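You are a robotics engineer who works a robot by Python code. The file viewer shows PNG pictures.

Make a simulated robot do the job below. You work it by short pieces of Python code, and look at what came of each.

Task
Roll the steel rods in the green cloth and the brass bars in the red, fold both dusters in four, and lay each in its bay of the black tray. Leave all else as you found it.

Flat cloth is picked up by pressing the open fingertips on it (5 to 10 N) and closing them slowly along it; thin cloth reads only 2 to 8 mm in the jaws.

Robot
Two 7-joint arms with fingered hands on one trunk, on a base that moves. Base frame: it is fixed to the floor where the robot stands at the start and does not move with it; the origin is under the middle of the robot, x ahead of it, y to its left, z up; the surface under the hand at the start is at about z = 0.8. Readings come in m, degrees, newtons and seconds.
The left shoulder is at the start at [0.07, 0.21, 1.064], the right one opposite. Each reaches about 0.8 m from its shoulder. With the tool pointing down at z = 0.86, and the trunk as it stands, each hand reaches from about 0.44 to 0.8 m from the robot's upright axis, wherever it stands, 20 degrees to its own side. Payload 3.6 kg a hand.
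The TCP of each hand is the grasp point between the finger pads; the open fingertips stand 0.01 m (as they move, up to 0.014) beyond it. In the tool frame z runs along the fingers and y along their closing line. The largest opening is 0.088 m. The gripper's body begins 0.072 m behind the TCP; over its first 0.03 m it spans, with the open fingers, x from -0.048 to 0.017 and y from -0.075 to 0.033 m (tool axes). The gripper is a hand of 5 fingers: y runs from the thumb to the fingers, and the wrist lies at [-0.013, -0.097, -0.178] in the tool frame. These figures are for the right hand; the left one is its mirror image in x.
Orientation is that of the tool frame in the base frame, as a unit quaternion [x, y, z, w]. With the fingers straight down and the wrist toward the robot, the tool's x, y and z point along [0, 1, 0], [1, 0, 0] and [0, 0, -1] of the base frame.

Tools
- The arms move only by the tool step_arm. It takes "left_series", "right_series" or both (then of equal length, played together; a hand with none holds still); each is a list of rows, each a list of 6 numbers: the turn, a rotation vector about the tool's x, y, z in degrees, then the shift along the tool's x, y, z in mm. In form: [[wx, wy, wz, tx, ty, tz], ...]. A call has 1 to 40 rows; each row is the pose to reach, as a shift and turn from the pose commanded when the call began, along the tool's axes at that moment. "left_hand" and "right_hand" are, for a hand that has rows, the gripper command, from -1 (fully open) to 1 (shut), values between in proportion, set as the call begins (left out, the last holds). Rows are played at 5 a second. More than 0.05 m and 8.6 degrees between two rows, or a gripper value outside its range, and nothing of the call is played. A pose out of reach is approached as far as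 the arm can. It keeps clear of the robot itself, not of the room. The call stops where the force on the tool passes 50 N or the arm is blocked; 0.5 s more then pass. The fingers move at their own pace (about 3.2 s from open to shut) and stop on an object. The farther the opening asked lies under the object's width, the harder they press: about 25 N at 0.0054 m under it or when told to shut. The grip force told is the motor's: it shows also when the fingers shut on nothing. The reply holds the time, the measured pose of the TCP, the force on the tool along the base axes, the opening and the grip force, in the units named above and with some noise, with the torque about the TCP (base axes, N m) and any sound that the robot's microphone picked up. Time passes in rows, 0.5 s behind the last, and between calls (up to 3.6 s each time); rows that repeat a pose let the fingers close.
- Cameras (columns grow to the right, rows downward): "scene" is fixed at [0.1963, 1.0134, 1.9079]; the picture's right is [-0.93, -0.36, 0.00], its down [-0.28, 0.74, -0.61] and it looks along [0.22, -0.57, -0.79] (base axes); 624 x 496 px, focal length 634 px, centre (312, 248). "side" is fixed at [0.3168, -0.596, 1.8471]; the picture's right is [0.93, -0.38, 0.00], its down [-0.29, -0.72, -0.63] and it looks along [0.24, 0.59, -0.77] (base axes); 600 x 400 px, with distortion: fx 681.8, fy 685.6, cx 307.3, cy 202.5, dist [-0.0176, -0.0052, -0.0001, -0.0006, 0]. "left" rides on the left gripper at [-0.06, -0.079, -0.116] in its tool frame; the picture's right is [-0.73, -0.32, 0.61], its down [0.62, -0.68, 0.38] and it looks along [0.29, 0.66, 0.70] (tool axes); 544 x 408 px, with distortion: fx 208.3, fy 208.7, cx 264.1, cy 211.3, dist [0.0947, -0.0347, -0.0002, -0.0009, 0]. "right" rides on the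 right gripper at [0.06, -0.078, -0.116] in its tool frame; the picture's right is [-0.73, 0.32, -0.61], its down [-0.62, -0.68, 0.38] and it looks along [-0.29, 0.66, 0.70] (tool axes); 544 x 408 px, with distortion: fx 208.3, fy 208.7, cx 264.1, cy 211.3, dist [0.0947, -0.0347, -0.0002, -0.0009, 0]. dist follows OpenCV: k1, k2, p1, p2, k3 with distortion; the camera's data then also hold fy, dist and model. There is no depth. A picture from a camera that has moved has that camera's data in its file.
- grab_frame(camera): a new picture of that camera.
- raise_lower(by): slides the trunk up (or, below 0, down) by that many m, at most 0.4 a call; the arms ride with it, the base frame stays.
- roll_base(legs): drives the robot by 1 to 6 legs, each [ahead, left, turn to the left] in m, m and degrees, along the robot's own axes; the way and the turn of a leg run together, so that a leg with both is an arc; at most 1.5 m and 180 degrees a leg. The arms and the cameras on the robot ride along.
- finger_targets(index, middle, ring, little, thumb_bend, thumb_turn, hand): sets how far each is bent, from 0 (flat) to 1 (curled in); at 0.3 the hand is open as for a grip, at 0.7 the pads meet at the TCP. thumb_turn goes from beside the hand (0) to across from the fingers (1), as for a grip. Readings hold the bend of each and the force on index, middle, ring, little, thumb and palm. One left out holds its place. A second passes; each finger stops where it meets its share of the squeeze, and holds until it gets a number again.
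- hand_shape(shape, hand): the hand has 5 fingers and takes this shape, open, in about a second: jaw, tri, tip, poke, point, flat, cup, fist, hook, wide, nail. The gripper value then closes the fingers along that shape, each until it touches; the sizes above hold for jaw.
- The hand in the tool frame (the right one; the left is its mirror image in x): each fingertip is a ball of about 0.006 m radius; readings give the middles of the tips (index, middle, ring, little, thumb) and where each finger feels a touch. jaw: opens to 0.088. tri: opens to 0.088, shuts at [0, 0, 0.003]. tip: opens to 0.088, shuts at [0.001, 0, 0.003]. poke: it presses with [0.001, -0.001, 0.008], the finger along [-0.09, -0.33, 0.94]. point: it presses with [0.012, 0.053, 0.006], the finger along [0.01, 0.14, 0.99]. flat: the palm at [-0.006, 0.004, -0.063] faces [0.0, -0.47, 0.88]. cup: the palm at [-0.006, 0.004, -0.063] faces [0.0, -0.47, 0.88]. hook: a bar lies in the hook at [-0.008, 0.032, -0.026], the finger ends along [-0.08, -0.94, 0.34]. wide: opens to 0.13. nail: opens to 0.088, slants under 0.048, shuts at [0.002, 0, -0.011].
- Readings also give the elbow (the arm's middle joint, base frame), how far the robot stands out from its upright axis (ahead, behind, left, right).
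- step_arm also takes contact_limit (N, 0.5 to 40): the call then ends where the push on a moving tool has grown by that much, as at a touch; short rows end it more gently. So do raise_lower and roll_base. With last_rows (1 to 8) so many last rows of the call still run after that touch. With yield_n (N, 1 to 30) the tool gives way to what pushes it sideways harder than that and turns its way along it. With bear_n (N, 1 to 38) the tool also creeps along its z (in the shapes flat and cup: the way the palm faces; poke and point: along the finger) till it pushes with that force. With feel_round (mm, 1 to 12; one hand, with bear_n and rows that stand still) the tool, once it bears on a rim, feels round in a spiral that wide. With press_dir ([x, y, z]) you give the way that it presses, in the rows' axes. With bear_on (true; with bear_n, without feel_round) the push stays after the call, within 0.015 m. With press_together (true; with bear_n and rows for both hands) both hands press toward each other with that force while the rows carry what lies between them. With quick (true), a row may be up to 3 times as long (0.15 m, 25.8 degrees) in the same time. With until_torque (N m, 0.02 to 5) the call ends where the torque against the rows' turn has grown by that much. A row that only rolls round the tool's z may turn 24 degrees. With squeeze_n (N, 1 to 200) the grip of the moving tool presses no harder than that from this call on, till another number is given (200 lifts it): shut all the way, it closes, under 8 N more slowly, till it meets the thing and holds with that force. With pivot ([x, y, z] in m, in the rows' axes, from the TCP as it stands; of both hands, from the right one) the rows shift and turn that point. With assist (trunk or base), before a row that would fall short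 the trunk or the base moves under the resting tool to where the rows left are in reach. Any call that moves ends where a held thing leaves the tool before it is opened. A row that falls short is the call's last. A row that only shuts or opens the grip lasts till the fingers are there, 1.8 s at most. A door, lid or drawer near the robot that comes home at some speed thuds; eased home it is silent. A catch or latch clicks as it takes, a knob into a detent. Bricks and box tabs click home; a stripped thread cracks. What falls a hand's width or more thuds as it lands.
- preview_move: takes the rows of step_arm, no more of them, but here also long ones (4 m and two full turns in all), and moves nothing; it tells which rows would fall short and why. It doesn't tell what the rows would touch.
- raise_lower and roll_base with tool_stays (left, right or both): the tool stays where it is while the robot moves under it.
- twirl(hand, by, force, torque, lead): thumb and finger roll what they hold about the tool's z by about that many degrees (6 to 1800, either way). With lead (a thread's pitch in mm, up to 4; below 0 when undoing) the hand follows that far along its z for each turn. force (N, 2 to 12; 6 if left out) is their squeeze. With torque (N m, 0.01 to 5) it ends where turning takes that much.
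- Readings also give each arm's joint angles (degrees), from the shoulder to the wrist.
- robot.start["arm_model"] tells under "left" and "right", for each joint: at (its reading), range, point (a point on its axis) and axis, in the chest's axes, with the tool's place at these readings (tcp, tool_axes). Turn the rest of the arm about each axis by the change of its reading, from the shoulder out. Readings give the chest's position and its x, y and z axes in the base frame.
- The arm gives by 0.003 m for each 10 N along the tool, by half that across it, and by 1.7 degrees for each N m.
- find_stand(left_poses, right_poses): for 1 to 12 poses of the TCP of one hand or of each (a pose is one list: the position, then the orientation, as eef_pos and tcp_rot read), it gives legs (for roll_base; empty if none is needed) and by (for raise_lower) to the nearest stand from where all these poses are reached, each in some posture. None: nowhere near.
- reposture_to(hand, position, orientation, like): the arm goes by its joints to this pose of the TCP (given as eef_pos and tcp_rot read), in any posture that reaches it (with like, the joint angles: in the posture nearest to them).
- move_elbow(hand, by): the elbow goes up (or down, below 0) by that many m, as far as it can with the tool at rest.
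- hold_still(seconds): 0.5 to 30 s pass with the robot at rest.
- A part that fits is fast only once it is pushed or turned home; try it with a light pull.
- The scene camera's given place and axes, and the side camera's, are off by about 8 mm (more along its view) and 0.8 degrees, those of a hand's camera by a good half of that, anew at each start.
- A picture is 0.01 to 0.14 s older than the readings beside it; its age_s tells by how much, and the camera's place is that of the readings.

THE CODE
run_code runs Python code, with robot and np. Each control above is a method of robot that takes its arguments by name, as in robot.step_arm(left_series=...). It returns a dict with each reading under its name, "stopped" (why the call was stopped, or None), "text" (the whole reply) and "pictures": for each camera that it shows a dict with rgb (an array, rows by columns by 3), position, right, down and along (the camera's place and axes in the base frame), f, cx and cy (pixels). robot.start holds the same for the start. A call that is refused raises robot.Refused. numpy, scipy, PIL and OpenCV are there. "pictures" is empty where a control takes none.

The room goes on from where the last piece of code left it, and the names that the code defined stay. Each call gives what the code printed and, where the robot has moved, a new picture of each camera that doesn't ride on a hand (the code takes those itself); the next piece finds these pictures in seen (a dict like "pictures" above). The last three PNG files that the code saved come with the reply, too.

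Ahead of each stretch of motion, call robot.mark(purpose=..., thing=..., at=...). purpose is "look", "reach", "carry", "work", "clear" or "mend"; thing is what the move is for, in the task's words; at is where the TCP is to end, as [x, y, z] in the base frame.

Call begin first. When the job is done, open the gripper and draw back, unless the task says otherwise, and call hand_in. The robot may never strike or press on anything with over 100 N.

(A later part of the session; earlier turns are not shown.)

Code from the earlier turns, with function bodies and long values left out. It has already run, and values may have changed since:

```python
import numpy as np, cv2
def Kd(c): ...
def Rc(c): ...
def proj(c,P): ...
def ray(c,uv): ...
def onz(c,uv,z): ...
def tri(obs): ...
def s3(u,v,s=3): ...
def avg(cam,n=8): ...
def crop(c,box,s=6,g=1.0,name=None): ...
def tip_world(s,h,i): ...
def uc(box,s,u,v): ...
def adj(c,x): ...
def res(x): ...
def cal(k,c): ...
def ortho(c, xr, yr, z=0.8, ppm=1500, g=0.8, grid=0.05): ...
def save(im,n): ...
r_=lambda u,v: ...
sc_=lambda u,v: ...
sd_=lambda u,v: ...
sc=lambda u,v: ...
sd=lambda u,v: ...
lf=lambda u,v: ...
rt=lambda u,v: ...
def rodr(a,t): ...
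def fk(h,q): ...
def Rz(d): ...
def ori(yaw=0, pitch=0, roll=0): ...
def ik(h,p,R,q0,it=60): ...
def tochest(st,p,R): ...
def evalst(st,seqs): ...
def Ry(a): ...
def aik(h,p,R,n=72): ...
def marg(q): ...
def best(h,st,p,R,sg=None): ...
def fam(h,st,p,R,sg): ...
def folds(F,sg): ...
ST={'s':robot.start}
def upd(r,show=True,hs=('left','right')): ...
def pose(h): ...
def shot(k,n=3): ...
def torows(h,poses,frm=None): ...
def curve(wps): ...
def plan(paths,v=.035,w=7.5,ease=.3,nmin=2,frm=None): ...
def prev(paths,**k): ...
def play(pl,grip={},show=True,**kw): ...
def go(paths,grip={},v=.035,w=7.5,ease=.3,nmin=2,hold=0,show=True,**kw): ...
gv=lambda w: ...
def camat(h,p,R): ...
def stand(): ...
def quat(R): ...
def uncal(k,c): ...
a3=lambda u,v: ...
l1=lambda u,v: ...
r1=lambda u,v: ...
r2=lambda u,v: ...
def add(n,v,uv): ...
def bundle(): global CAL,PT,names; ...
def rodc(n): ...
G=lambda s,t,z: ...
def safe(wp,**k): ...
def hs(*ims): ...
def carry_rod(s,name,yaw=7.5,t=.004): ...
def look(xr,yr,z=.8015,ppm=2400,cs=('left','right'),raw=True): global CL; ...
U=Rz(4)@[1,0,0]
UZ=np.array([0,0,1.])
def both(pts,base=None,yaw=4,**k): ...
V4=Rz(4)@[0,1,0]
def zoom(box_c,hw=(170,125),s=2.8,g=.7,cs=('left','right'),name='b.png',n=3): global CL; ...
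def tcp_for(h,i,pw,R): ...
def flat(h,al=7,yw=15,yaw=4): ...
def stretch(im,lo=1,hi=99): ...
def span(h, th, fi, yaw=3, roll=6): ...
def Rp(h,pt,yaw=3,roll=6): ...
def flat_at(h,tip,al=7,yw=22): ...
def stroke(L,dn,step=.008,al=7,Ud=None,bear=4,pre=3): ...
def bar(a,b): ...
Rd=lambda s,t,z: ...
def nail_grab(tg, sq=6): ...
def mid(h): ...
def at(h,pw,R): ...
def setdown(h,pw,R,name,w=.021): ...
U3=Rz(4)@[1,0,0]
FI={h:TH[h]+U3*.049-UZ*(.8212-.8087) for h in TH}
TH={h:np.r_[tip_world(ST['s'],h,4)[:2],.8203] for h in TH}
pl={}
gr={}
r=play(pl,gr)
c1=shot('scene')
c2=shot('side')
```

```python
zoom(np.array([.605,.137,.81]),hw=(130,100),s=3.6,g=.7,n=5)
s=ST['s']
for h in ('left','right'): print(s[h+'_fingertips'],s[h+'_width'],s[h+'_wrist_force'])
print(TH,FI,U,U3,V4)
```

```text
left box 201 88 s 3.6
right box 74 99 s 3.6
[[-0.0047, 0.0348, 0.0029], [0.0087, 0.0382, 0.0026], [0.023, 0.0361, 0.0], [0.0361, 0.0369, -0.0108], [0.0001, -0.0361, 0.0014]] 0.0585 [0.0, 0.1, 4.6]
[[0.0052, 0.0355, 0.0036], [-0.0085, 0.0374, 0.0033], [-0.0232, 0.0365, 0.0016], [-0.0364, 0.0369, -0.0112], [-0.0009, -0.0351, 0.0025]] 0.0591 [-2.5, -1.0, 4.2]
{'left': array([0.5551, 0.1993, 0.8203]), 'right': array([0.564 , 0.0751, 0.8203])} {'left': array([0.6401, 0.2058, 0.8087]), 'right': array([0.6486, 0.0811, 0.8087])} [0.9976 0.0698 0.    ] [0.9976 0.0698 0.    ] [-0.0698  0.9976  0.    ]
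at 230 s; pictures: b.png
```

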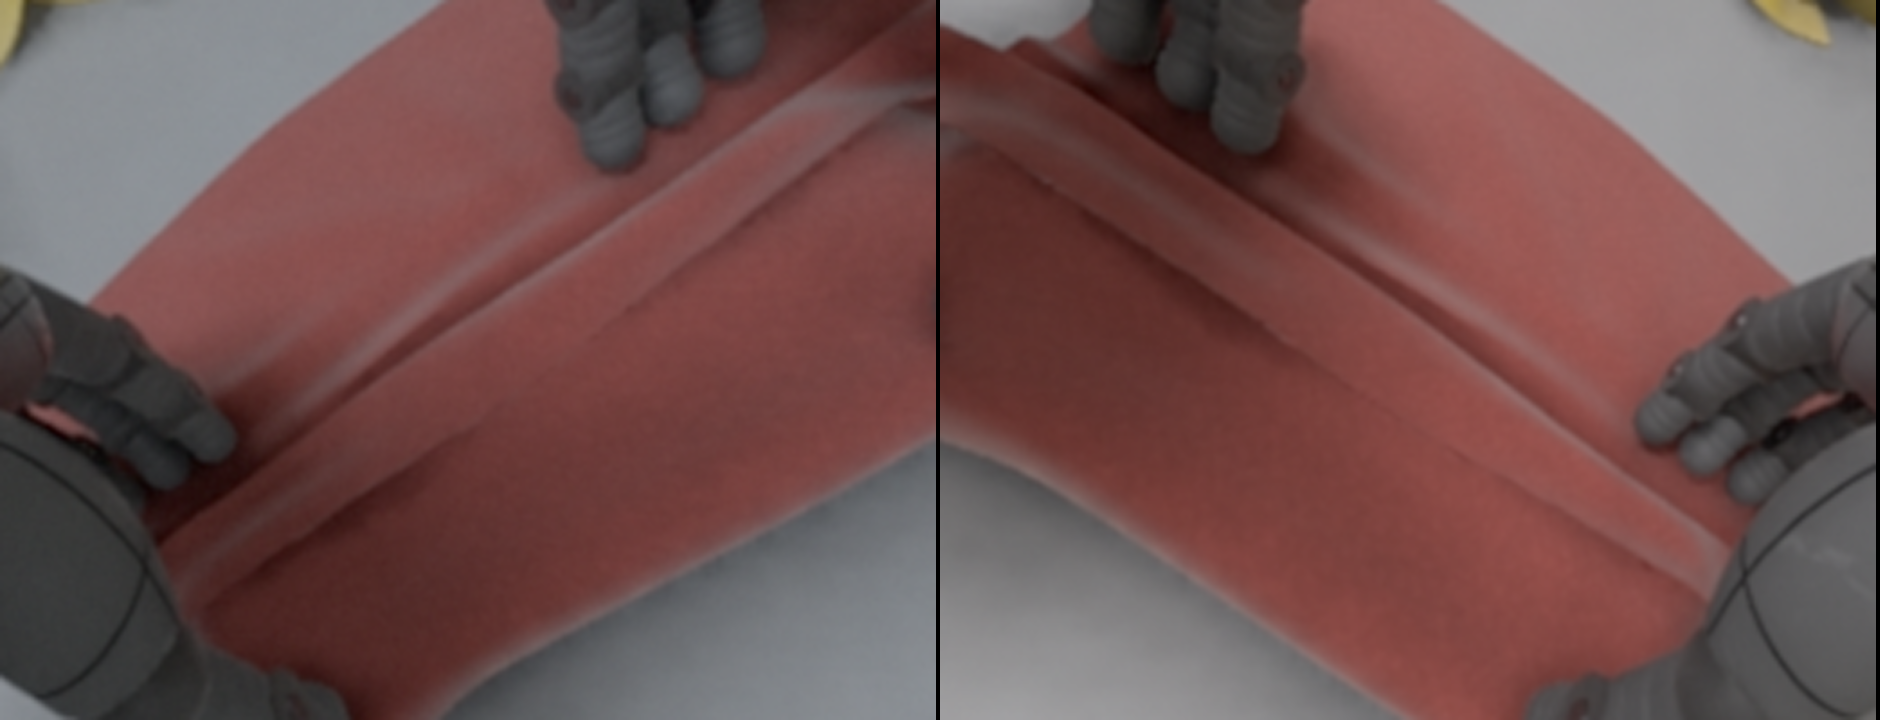

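```python
robot.mark(purpose='work',thing='red cloth: smooth the tail',at=list(pose('left')[0]+U*.0055))
pl={h:[(pose(h)[0]+U*a+UZ*dz,pose(h)[1]) for a,dz in((.002,-.0002),(.0045,-.0004),(.006,-.0005))] for h in('left','right')}
r=play(pl,grip={'left':gv(.071),'right':gv(.071)})
for h in('left','right'): print(h,[tip_world(r,h,i).round(4).tolist() for i in range(5)])
look((.50,.74),(.0,.28),z=.81,ppm=2600,raw=False)
zoom(np.array([.605,.137,.81]),hw=(130,100),s=3.6,g=.7,n=5)
```

```text
t 231.7 stopped: None
  left [0.5958 0.2018 0.8184] ypr [ 2.1  9.9 -9.1] F [-2.9, -0.3, 5.7] w 0.0697 g 0.0 [0.0, 4.1, 0.1, 0.1, 0.0, 0.1] q [80.4, 7.6, -114.5, 79.5, 53.6, -51.2, 93.8]
  right [0.6041 0.0788 0.8181] ypr [5.7 9.6 9.1] F [-4.7, 0.0, 7.0] w 0.0697 g 0.0 [0.0, 4.8, 0.1, 0.0, 0.0, 0.0] q [82.2, 46.1, -116.3, 97.1, 51.4, -39.7, 76.3]
left [[0.6359, 0.1981, 0.8095], [0.636, 0.212, 0.8071], [0.6359, 0.2263, 0.8078], [0.6363, 0.2408, 0.8183], [0.5535, 0.1999, 0.8235]]
right [[0.6434, 0.0883, 0.8092], [0.6456, 0.075, 0.8074], [0.6465, 0.0601, 0.8062], [0.6472, 0.0451, 0.8184], [0.5632, 0.0742, 0.8226]]
left box 205 93 s 3.6
right box 70 104 s 3.6
at 232 s; pictures: scene, side, a.png, b.png
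```

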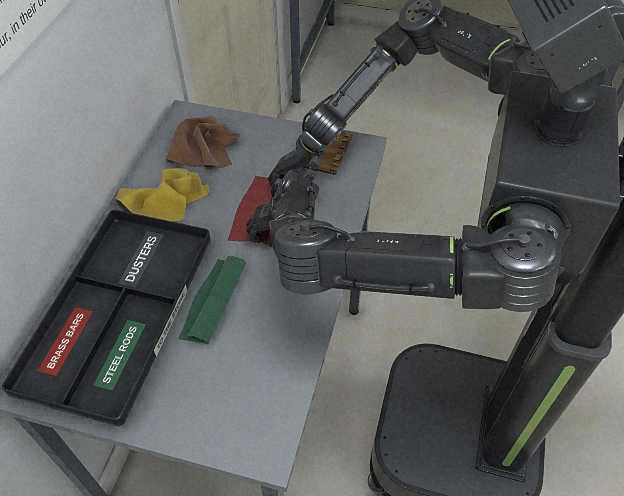

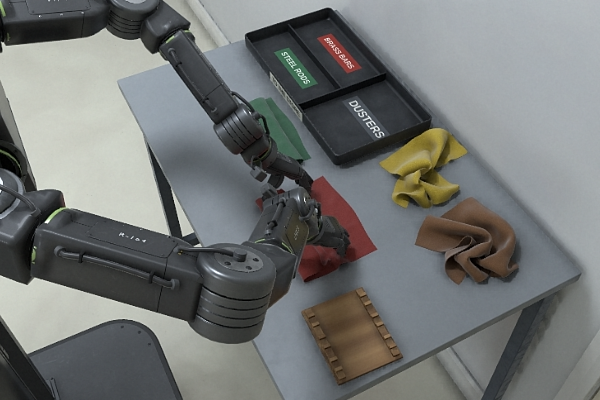

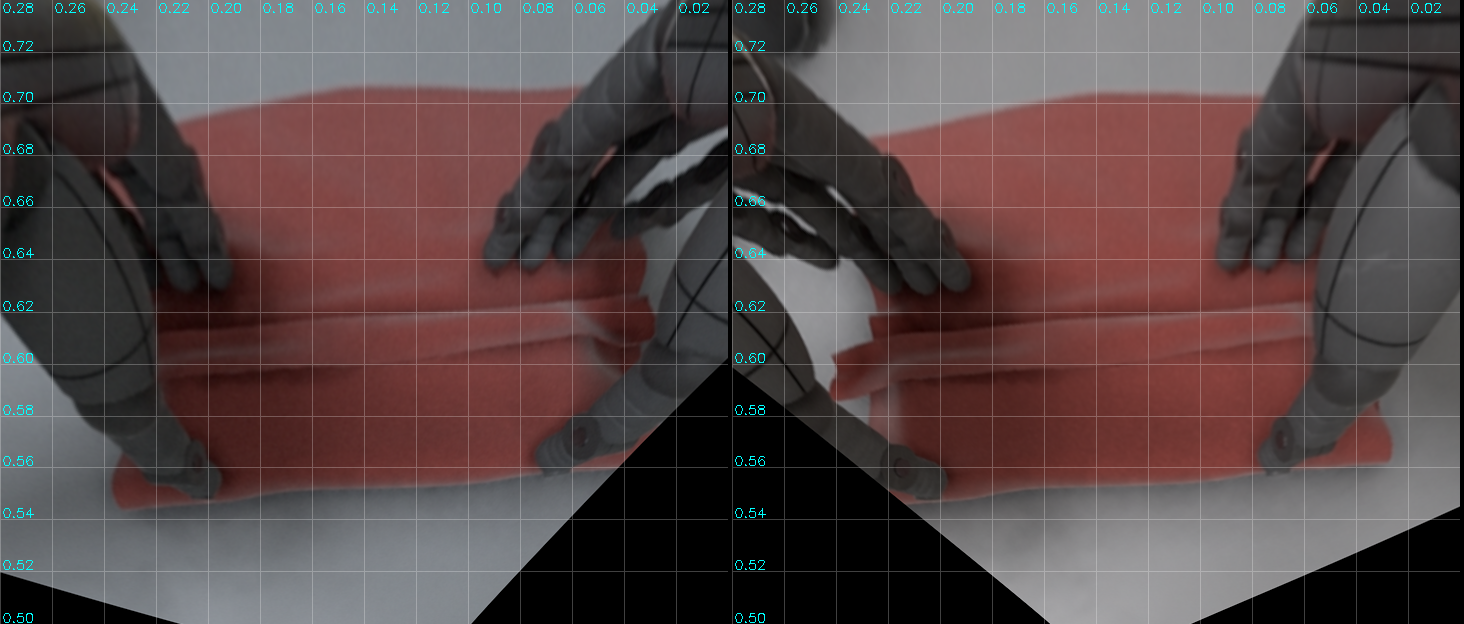

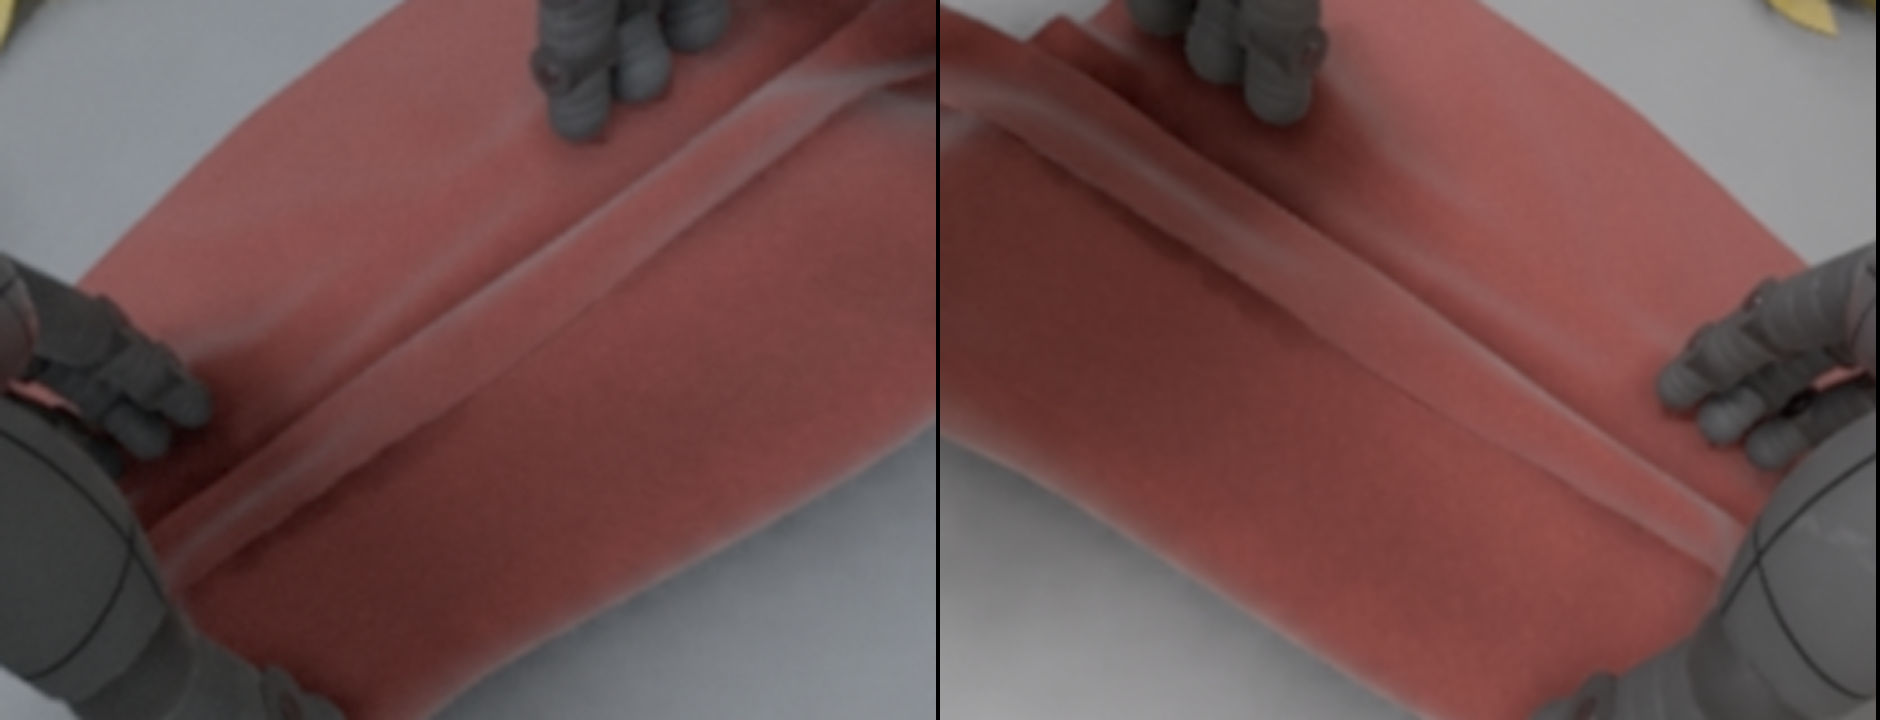

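```python
CN={'left':np.array([.5975,.209,0]),'right':np.array([.6065,.072,0])}
def Pc(h,a,z): return CN[h]+U*a*1e-3+UZ*z
Rq=lambda h,pt: Rp(h,pt,4,9)
MT={'left':np.array([.0087,.0186,.004]),'right':np.array([-.0087,.0186,.004])}
wp={}
for h in('left','right'):
    p,R=pose(h)
    wp[h]=[(p+UZ*.010-U*.001,Rq(h,12)),(Pc(h,12,.833)-Rq(h,20)@(MT[h]+[0,.008,0]),Rq(h,20)),(Pc(h,1,.829)-Rq(h,26)@MT[h],Rq(h,26))]
    print(wp[h][0][0],wp[h][1][0],wp[h][2][0])
if safe(wp,nmin=8):
    robot.mark(purpose='reach',thing='hem of the red cloth',at=list(wp['left'][-1][0]))
    r=go(wp,grip={'left':gv(.025),'right':gv(.025)},nmin=8)
    for h in('left','right'): print(h,[tip_world(r,h,i).round(4).tolist() for i in range(5)])
    look((.50,.74),(.0,.28),z=.815,ppm=2600,raw=False)
    zoom(np.array([.605,.137,.81]),hw=(130,100),s=3.6,g=.7,n=5)
```

```text
[0.5948 0.2017 0.8284] [0.5864 0.2016 0.8471] [0.584  0.2013 0.842 ]
[0.6031 0.0787 0.8281] [0.5944 0.0778 0.8471] [0.5921 0.0778 0.842 ]
t 233.9 stopped: None
  left [0.5853 0.2009 0.8394] ypr [-0.2 25.8 -9.9] F [0.0, 0.2, -1.1] w 0.0252 g 0.1 [0.1, 0.0, 0.0, 0.1, 0.0, 0.0] q [81.5, 6.8, -109.3, 71.6, 80.0, -55.8, 71.0]
  right [0.5943 0.0775 0.8401] ypr [ 8.5 25.7 10.2] F [-0.7, 0.4, 0.5] w 0.0246 g 0.0 [0.0, 0.0, 0.0, 0.0, 0.0, 0.1] q [86.5, 43.0, -115.2, 89.5, 84.3, -48.3, 50.7]
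left [[0.6015, 0.1957, 0.8292], [0.6005, 0.2096, 0.8277], [0.6012, 0.2239, 0.8274], [0.6058, 0.2383, 0.8331], [0.5668, 0.2004, 0.8449]]
right [[0.6082, 0.0847, 0.831], [0.6096, 0.071, 0.8284], [0.6126, 0.0578, 0.8278], [0.6197, 0.0433, 0.8342], [0.5761, 0.0755, 0.8457]]
left box 193 85 s 3.6
right box 81 95 s 3.6
at 234 s; pictures: scene, side, a.png, b.png
```

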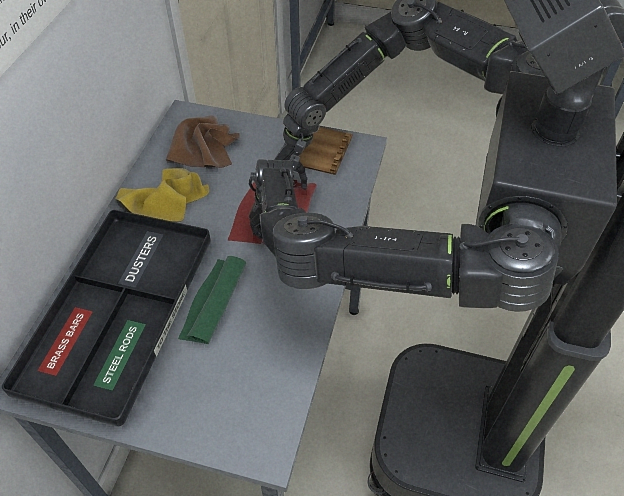

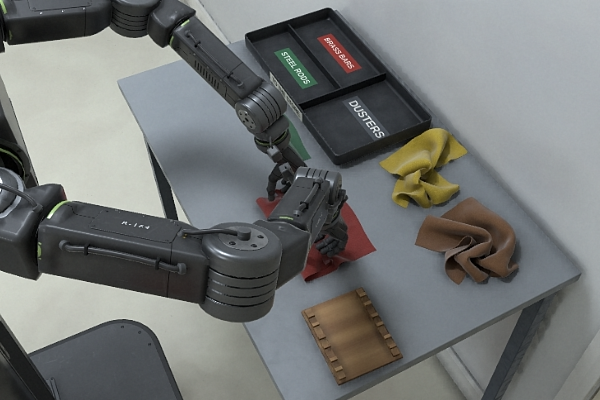

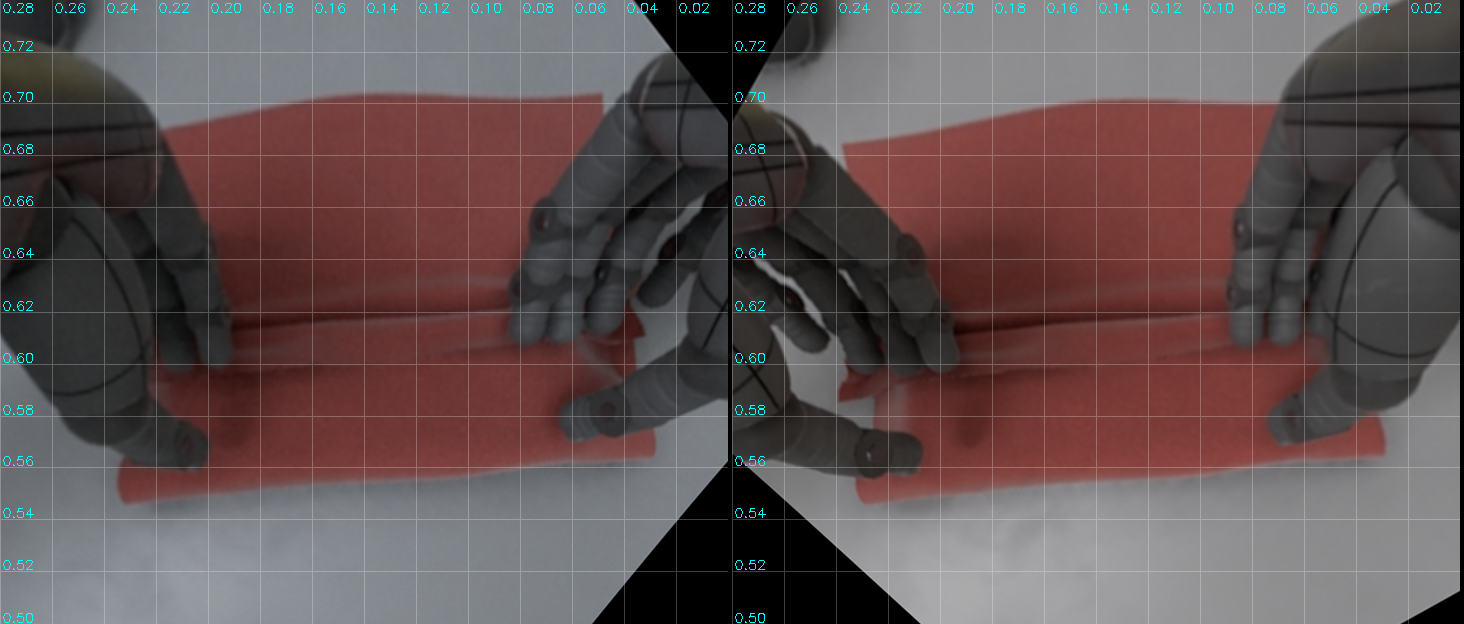

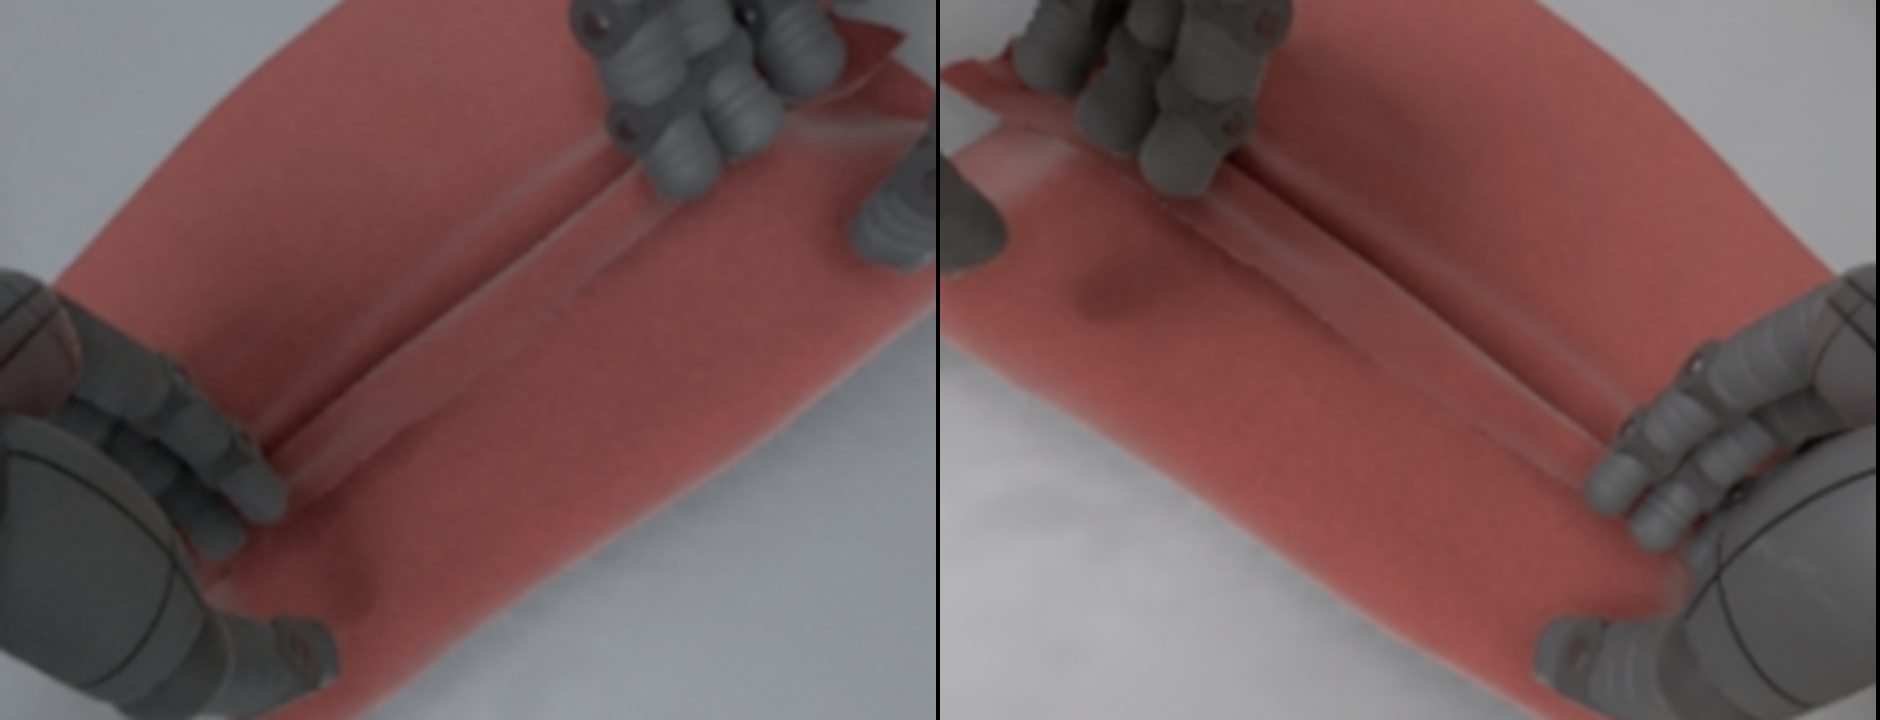

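```python
pts=[(3,.8245),(2.5,.821),(2.5,.8178),(4,.8152),(5.5,.8122),(7,.8095),(9.5,.8085),(13,.8082),(17,.8082),(21,.8082),(24,.8082)]
pl={}
for h in('left','right'):
    R=pose(h)[1]
    pl[h]=[(tcp_for(h,1,Pc(h,a,z),R),R) for a,z in pts]
robot.mark(purpose='work',thing='hem of the red cloth',at=list(pl['left'][-1][0]))
r=play(pl)
for h in('left','right'): print(h,[tip_world(r,h,i).round(4).tolist() for i in range(5)])
look((.50,.74),(.0,.28),z=.808,ppm=2600,raw=False)
zoom(np.array([.605,.137,.81]),hw=(130,100),s=3.6,g=.7,n=5)
```

```text
t 236.6 stopped: None
  left [0.6065 0.2025 0.8199] ypr [-0.2 25.8 -9.9] F [-1.0, -0.2, -0.6] w 0.0241 g 0.0 [0.1, 0.0, 0.0, 0.0, 0.1, 0.0] q [78.0, 3.6, -107.9, 61.4, 81.6, -54.9, 63.7]
  right [0.6146 0.0803 0.8209] ypr [ 8.4 25.9 10. ] F [-3.1, -0.8, 5.9] w 0.023 g 0.2 [0.0, 0.0, 0.0, 0.1, 0.0, 0.0] q [84.1, 38.6, -115.4, 81.0, 88.1, -46.6, 45.7]
left [[0.6227, 0.1973, 0.8097], [0.621, 0.2106, 0.8066], [0.6224, 0.2255, 0.8079], [0.627, 0.2399, 0.8136], [0.588, 0.202, 0.8254]]
right [[0.6283, 0.0882, 0.8105], [0.6315, 0.0744, 0.8072], [0.6328, 0.0606, 0.8086], [0.6399, 0.0461, 0.8151], [0.5965, 0.0783, 0.8266]]
left box 210 99 s 3.6
right box 66 111 s 3.6
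at 237 s; pictures: scene, side, a.png, b.png
```

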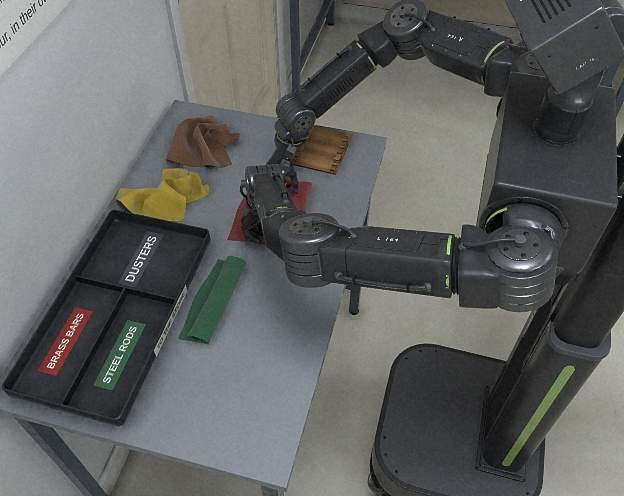

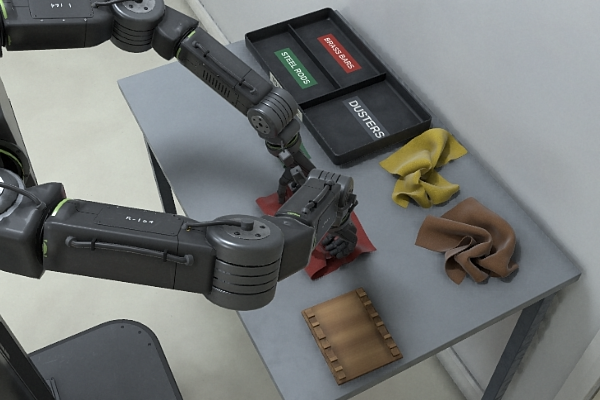

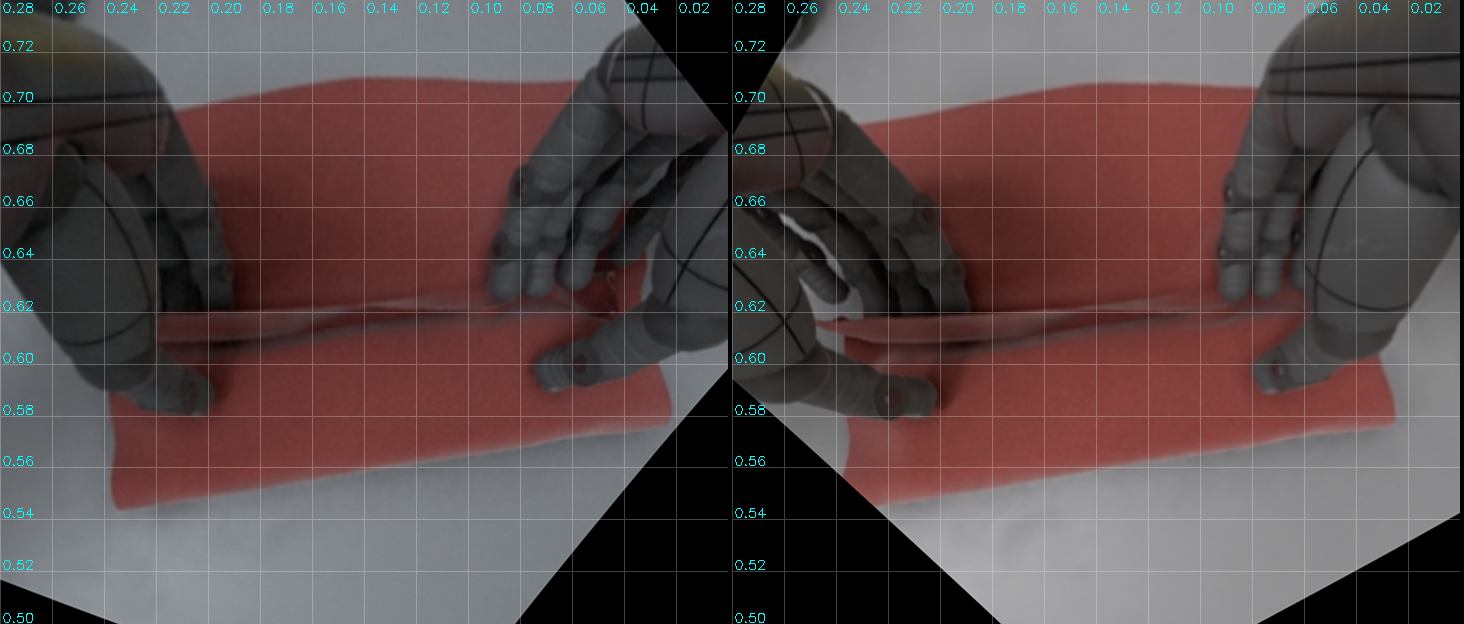

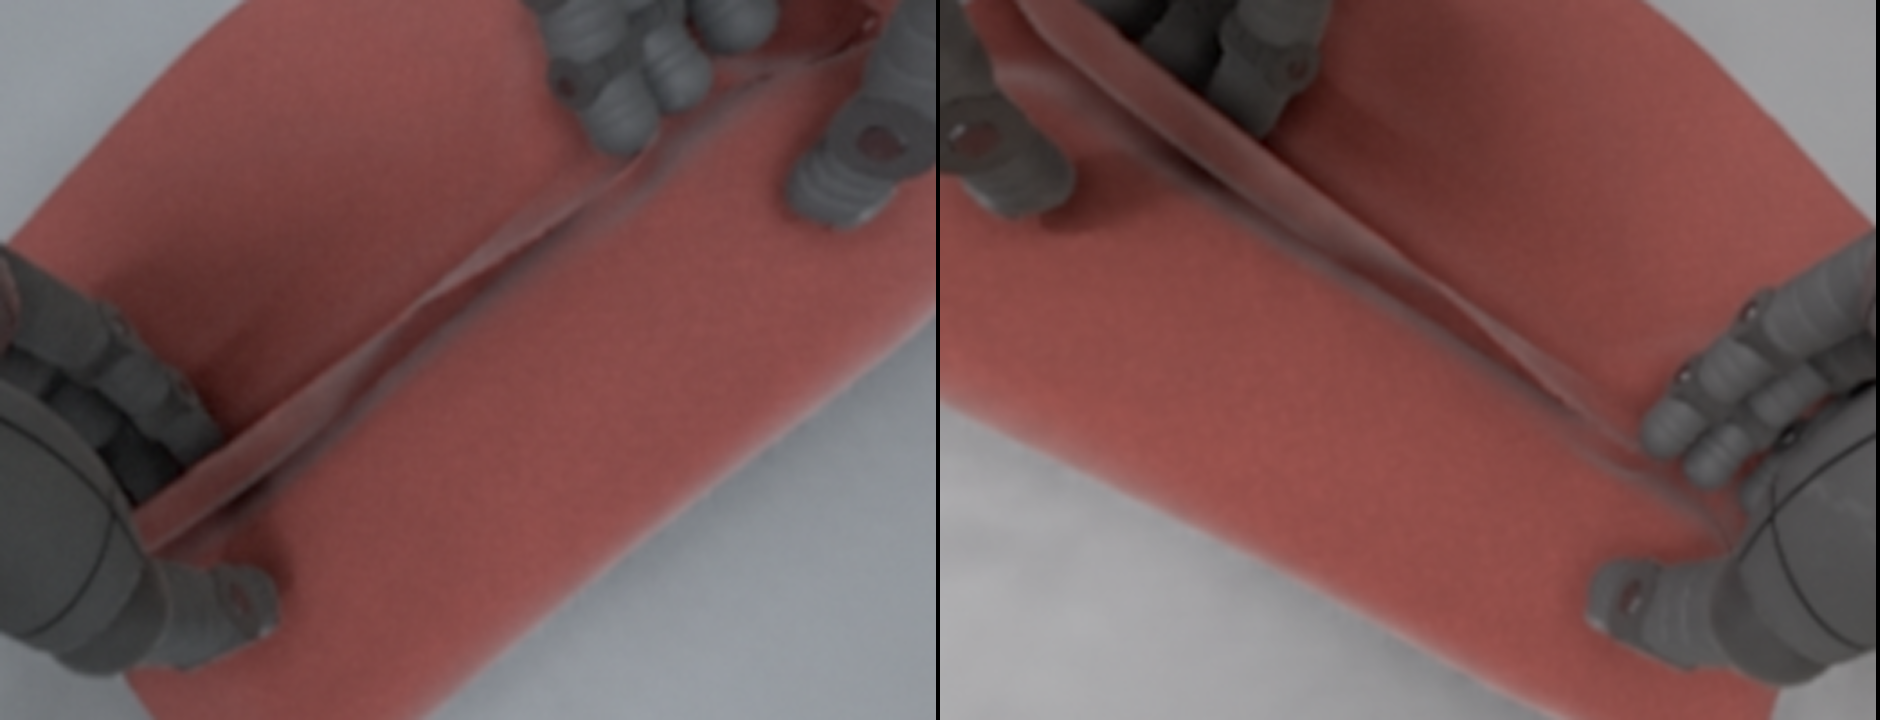

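```python
h='left';R=pose(h)[1]
def Pm(x,z): return np.array([x,.2095+(x-.6)*.07,z])
wp={h:[(tcp_for(h,1,Pm(x,z),R),R) for x,z in[(.631,.814),(.630,.828),(.618,.832),(.611,.826),(.614,.816),(.621,.8075)]]}
robot.mark(purpose='work',thing='hem of the red cloth',at=list(wp[h][-1][0]))
r=go(wp,v=.009)
for h in('left','right'): print(h,[tip_world(r,h,i).round(4).tolist() for i in range(5)],r[h+'_wrist_force'])
look((.50,.74),(.0,.28),z=.808,ppm=2600,raw=False)
zoom(np.array([.605,.137,.81]),hw=(130,100),s=3.6,g=.7,n=5)
```

```text
t 239.7 stopped: None
  left [0.6066 0.203  0.8207] ypr [-0.2 25.8 -9.9] F [-0.8, 0.2, -0.9] w 0.0241 g 0.0 [0.1, 0.0, 0.1, 0.0, 0.0, 0.0] q [77.8, 3.7, -107.9, 61.6, 81.4, -54.8, 63.8]
left [[0.6228, 0.1978, 0.8105], [0.6211, 0.2111, 0.8074], [0.6225, 0.226, 0.8087], [0.6271, 0.2404, 0.8144], [0.5881, 0.2025, 0.8262]] [-0.8, 0.2, -0.9]
right [[0.6285, 0.0882, 0.8095], [0.6312, 0.0738, 0.8071], [0.6331, 0.0606, 0.8076], [0.6402, 0.0461, 0.814], [0.5967, 0.0783, 0.8256]] [-1.6, 0.1, 2.1]
left box 211 99 s 3.6
right box 66 111 s 3.6
at 240 s; pictures: scene, side, a.png, b.png
```

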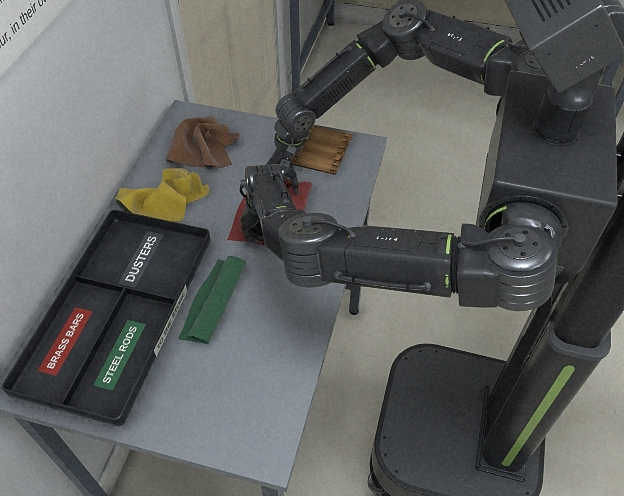

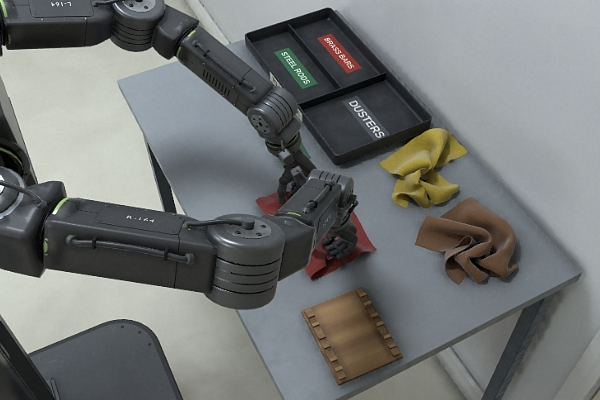

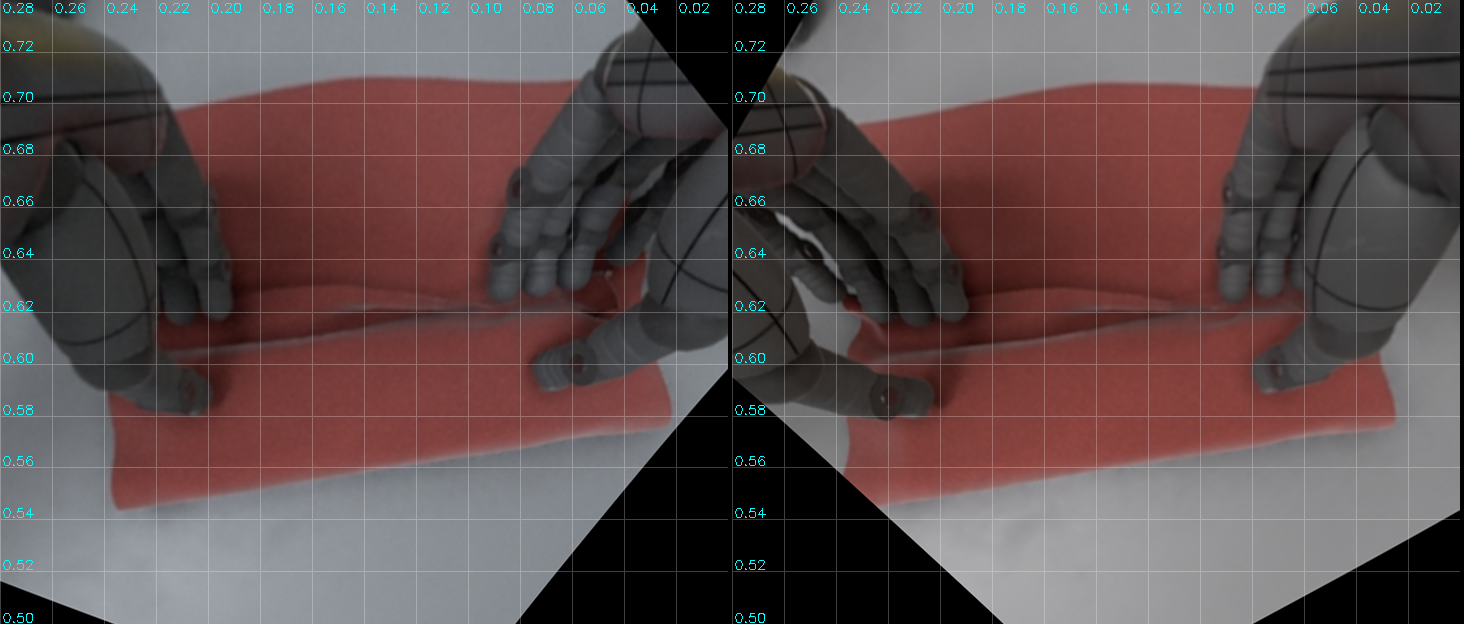

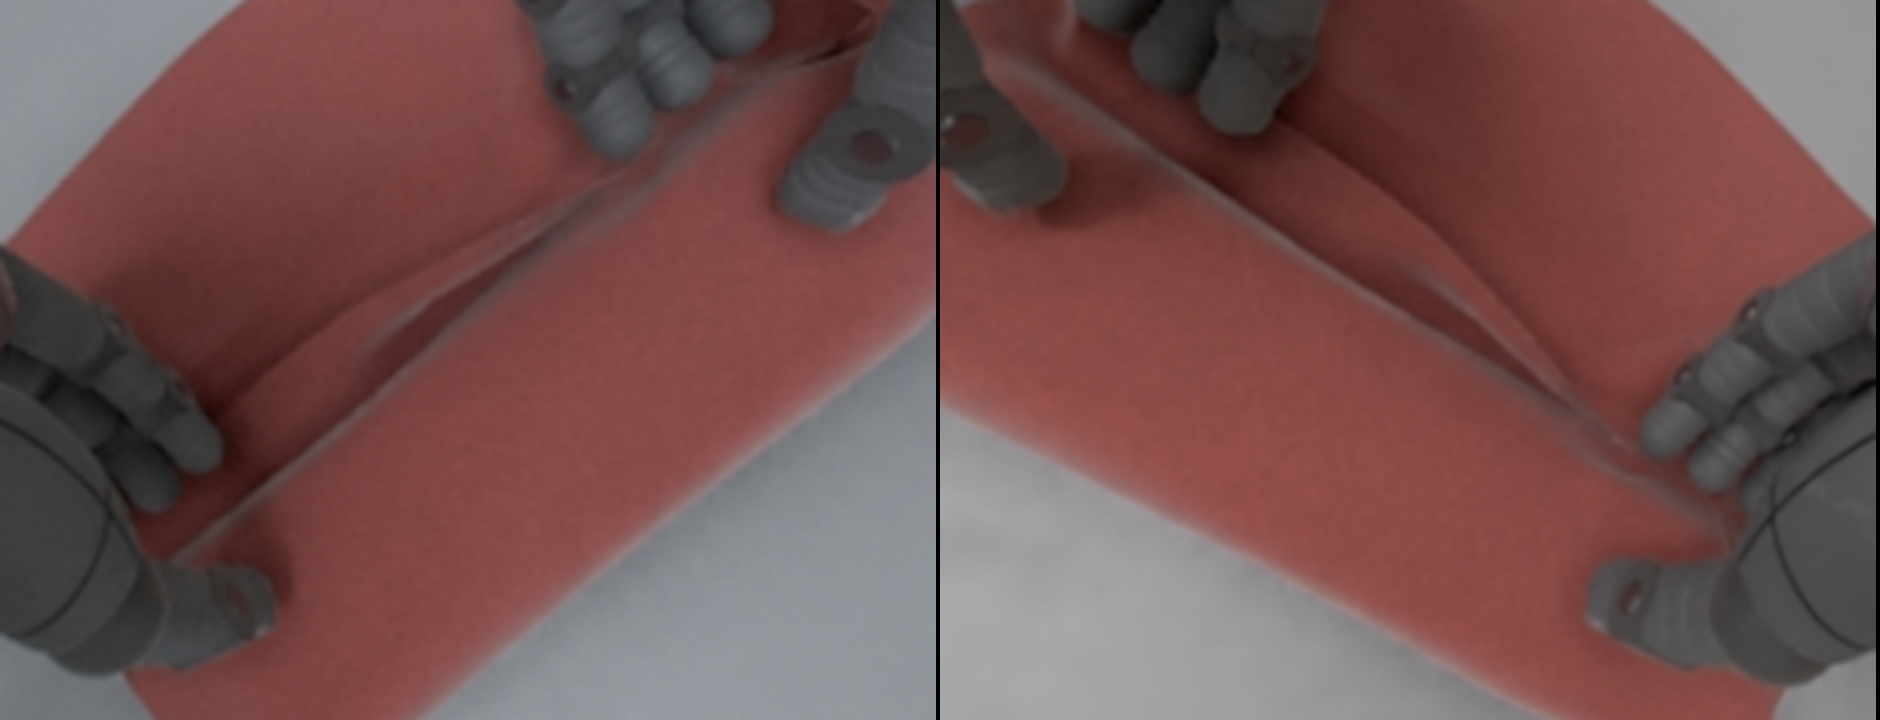

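```python
def tips_at(h,w):
    f=np.array(ST['s'][h+'_fingertips']);w0=ST['s'][h+'_width'];d=(w-w0)/2
    return f[4]+[0,-d,0],f[1]+[0,d,0]
def pinpose(h,F,zt,w,yaw=4,roll=9):
    th,mi=tips_at(h,w);best=None
    for pt in np.arange(-15,45,.25):
        R=Rp(h,pt,yaw,roll);p=F-R@mi;t=p+R@th
        if best is None or abs(t[2]-zt)<best[0]: best=(abs(t[2]-zt),p,R,pt,t)
    return best[1:]
h='left';F=np.array([.6215,.2111,.8058])
p1,R1,pt,t=pinpose(h,F,.8198,.0241);print(p1,pt,t)
robot.mark(purpose='work',thing='roll the brass bars in the red cloth',at=list(p1))
r=go({h:[(p1,R1)]},nmin=2)
print([tip_world(r,h,i).round(4).tolist() for i in range(5)])
```

```text
[0.6055 0.2026 0.8169] 18.0 [0.5864 0.2017 0.8198]
t 240.6 stopped: None
  left [0.605  0.2021 0.8175] ypr [ 0.9 17.8 -9.8] F [0.0, 0.5, -0.5] w 0.0241 g 0.2 [0.1, 0.0, 0.0, 0.1, 0.0, 0.1] q [79.4, 6.1, -111.7, 70.8, 68.8, -50.5, 78.3]
[[0.6225, 0.1972, 0.8096], [0.621, 0.2105, 0.8064], [0.622, 0.2255, 0.8078], [0.6255, 0.2399, 0.8142], [0.5859, 0.2013, 0.8204]]
at 241 s; pictures: scene, side
```

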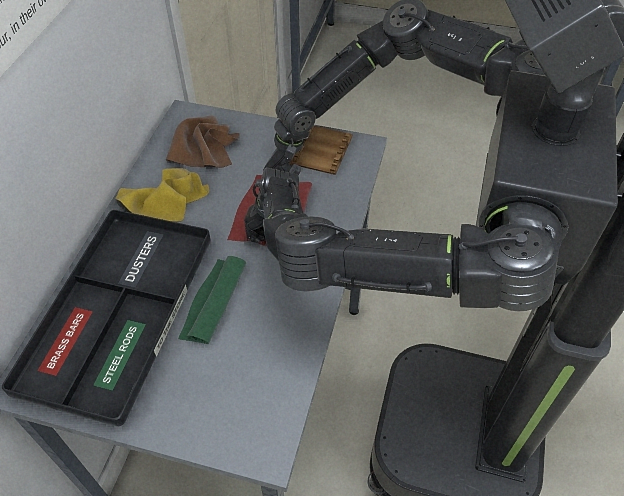

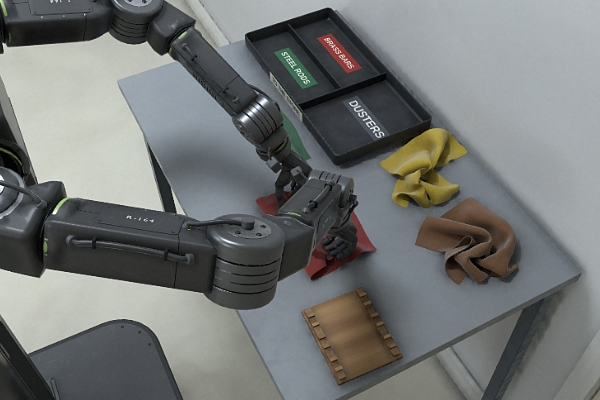

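```python
p,R=pose(h)
r=play({h:[(p-UZ*.0018,R)]})
print([tip_world(r,h,i).round(4).tolist() for i in range(5)])
if r['left_wrist_force'][2]<1.5:
    p,R=pose(h);r=play({h:[(p-UZ*.0012,R)]});print([tip_world(r,h,i).round(4).tolist() for i in range(5)])
F=tip_world(r,h,1);zt=tip_world(r,h,4)[2]
if 1<r['left_wrist_force'][2]<12:
    rows=[]
    for w,dz in((.0185,.0004),(.013,.0008),(.013,.0008)):
        p1,R1,pt,t=pinpose(h,F,zt+dz,w);print(p1,pt,t);rows.append((p1,R1))
    r=play({h:rows},grip={h:gv(.013)})
    print([tip_world(r,h,i).round(4).tolist() for i in range(5)])
look((.50,.74),(.0,.28),z=.808,ppm=2600,raw=False)
zoom(np.array([.605,.137,.81]),hw=(130,100),s=3.6,g=.7,n=5)
```

```text
t 241.5 stopped: None
  left [0.6057 0.2022 0.8161] ypr [ 0.9 17.8 -9.8] F [-0.6, 0.2, 3.2] w 0.0246 g 0.0 [0.0, 0.0, 0.0, 0.1, 0.0, 0.1] q [80.3, 5.5, -113.3, 70.4, 70.1, -49.3, 78.4]
[[0.6232, 0.1973, 0.8082], [0.6196, 0.2109, 0.8063], [0.6213, 0.2244, 0.8076], [0.6262, 0.24, 0.8128], [0.5866, 0.2014, 0.819]]
[0.6093 0.2024 0.8161] 23.0 [0.5933 0.2018 0.8195]
[0.6127 0.2026 0.8159] 29.75 [0.5996 0.2023 0.8198]
[0.6127 0.2026 0.8159] 29.75 [0.5996 0.2023 0.8198]
t 242.7 stopped: None
  left [0.6125 0.2027 0.8166] ypr [ -0.9  29.5 -10.3] F [-2.5, 0.7, 5.2] w 0.0112 g 4.2 [0.0, 0.1, 0.0, 0.1, 0.8, 0.0] q [76.4, 0.4, -106.6, 52.2, 88.5, -57.2, 54.6]
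[[0.6178, 0.1978, 0.8122], [0.6192, 0.2111, 0.809], [0.6181, 0.2254, 0.8091], [0.6221, 0.2391, 0.8153], [0.6051, 0.2018, 0.8197]]
left box 215 105 s 3.6
right box 66 111 s 3.6
at 243 s; pictures: scene, side, a.png, b.png
```

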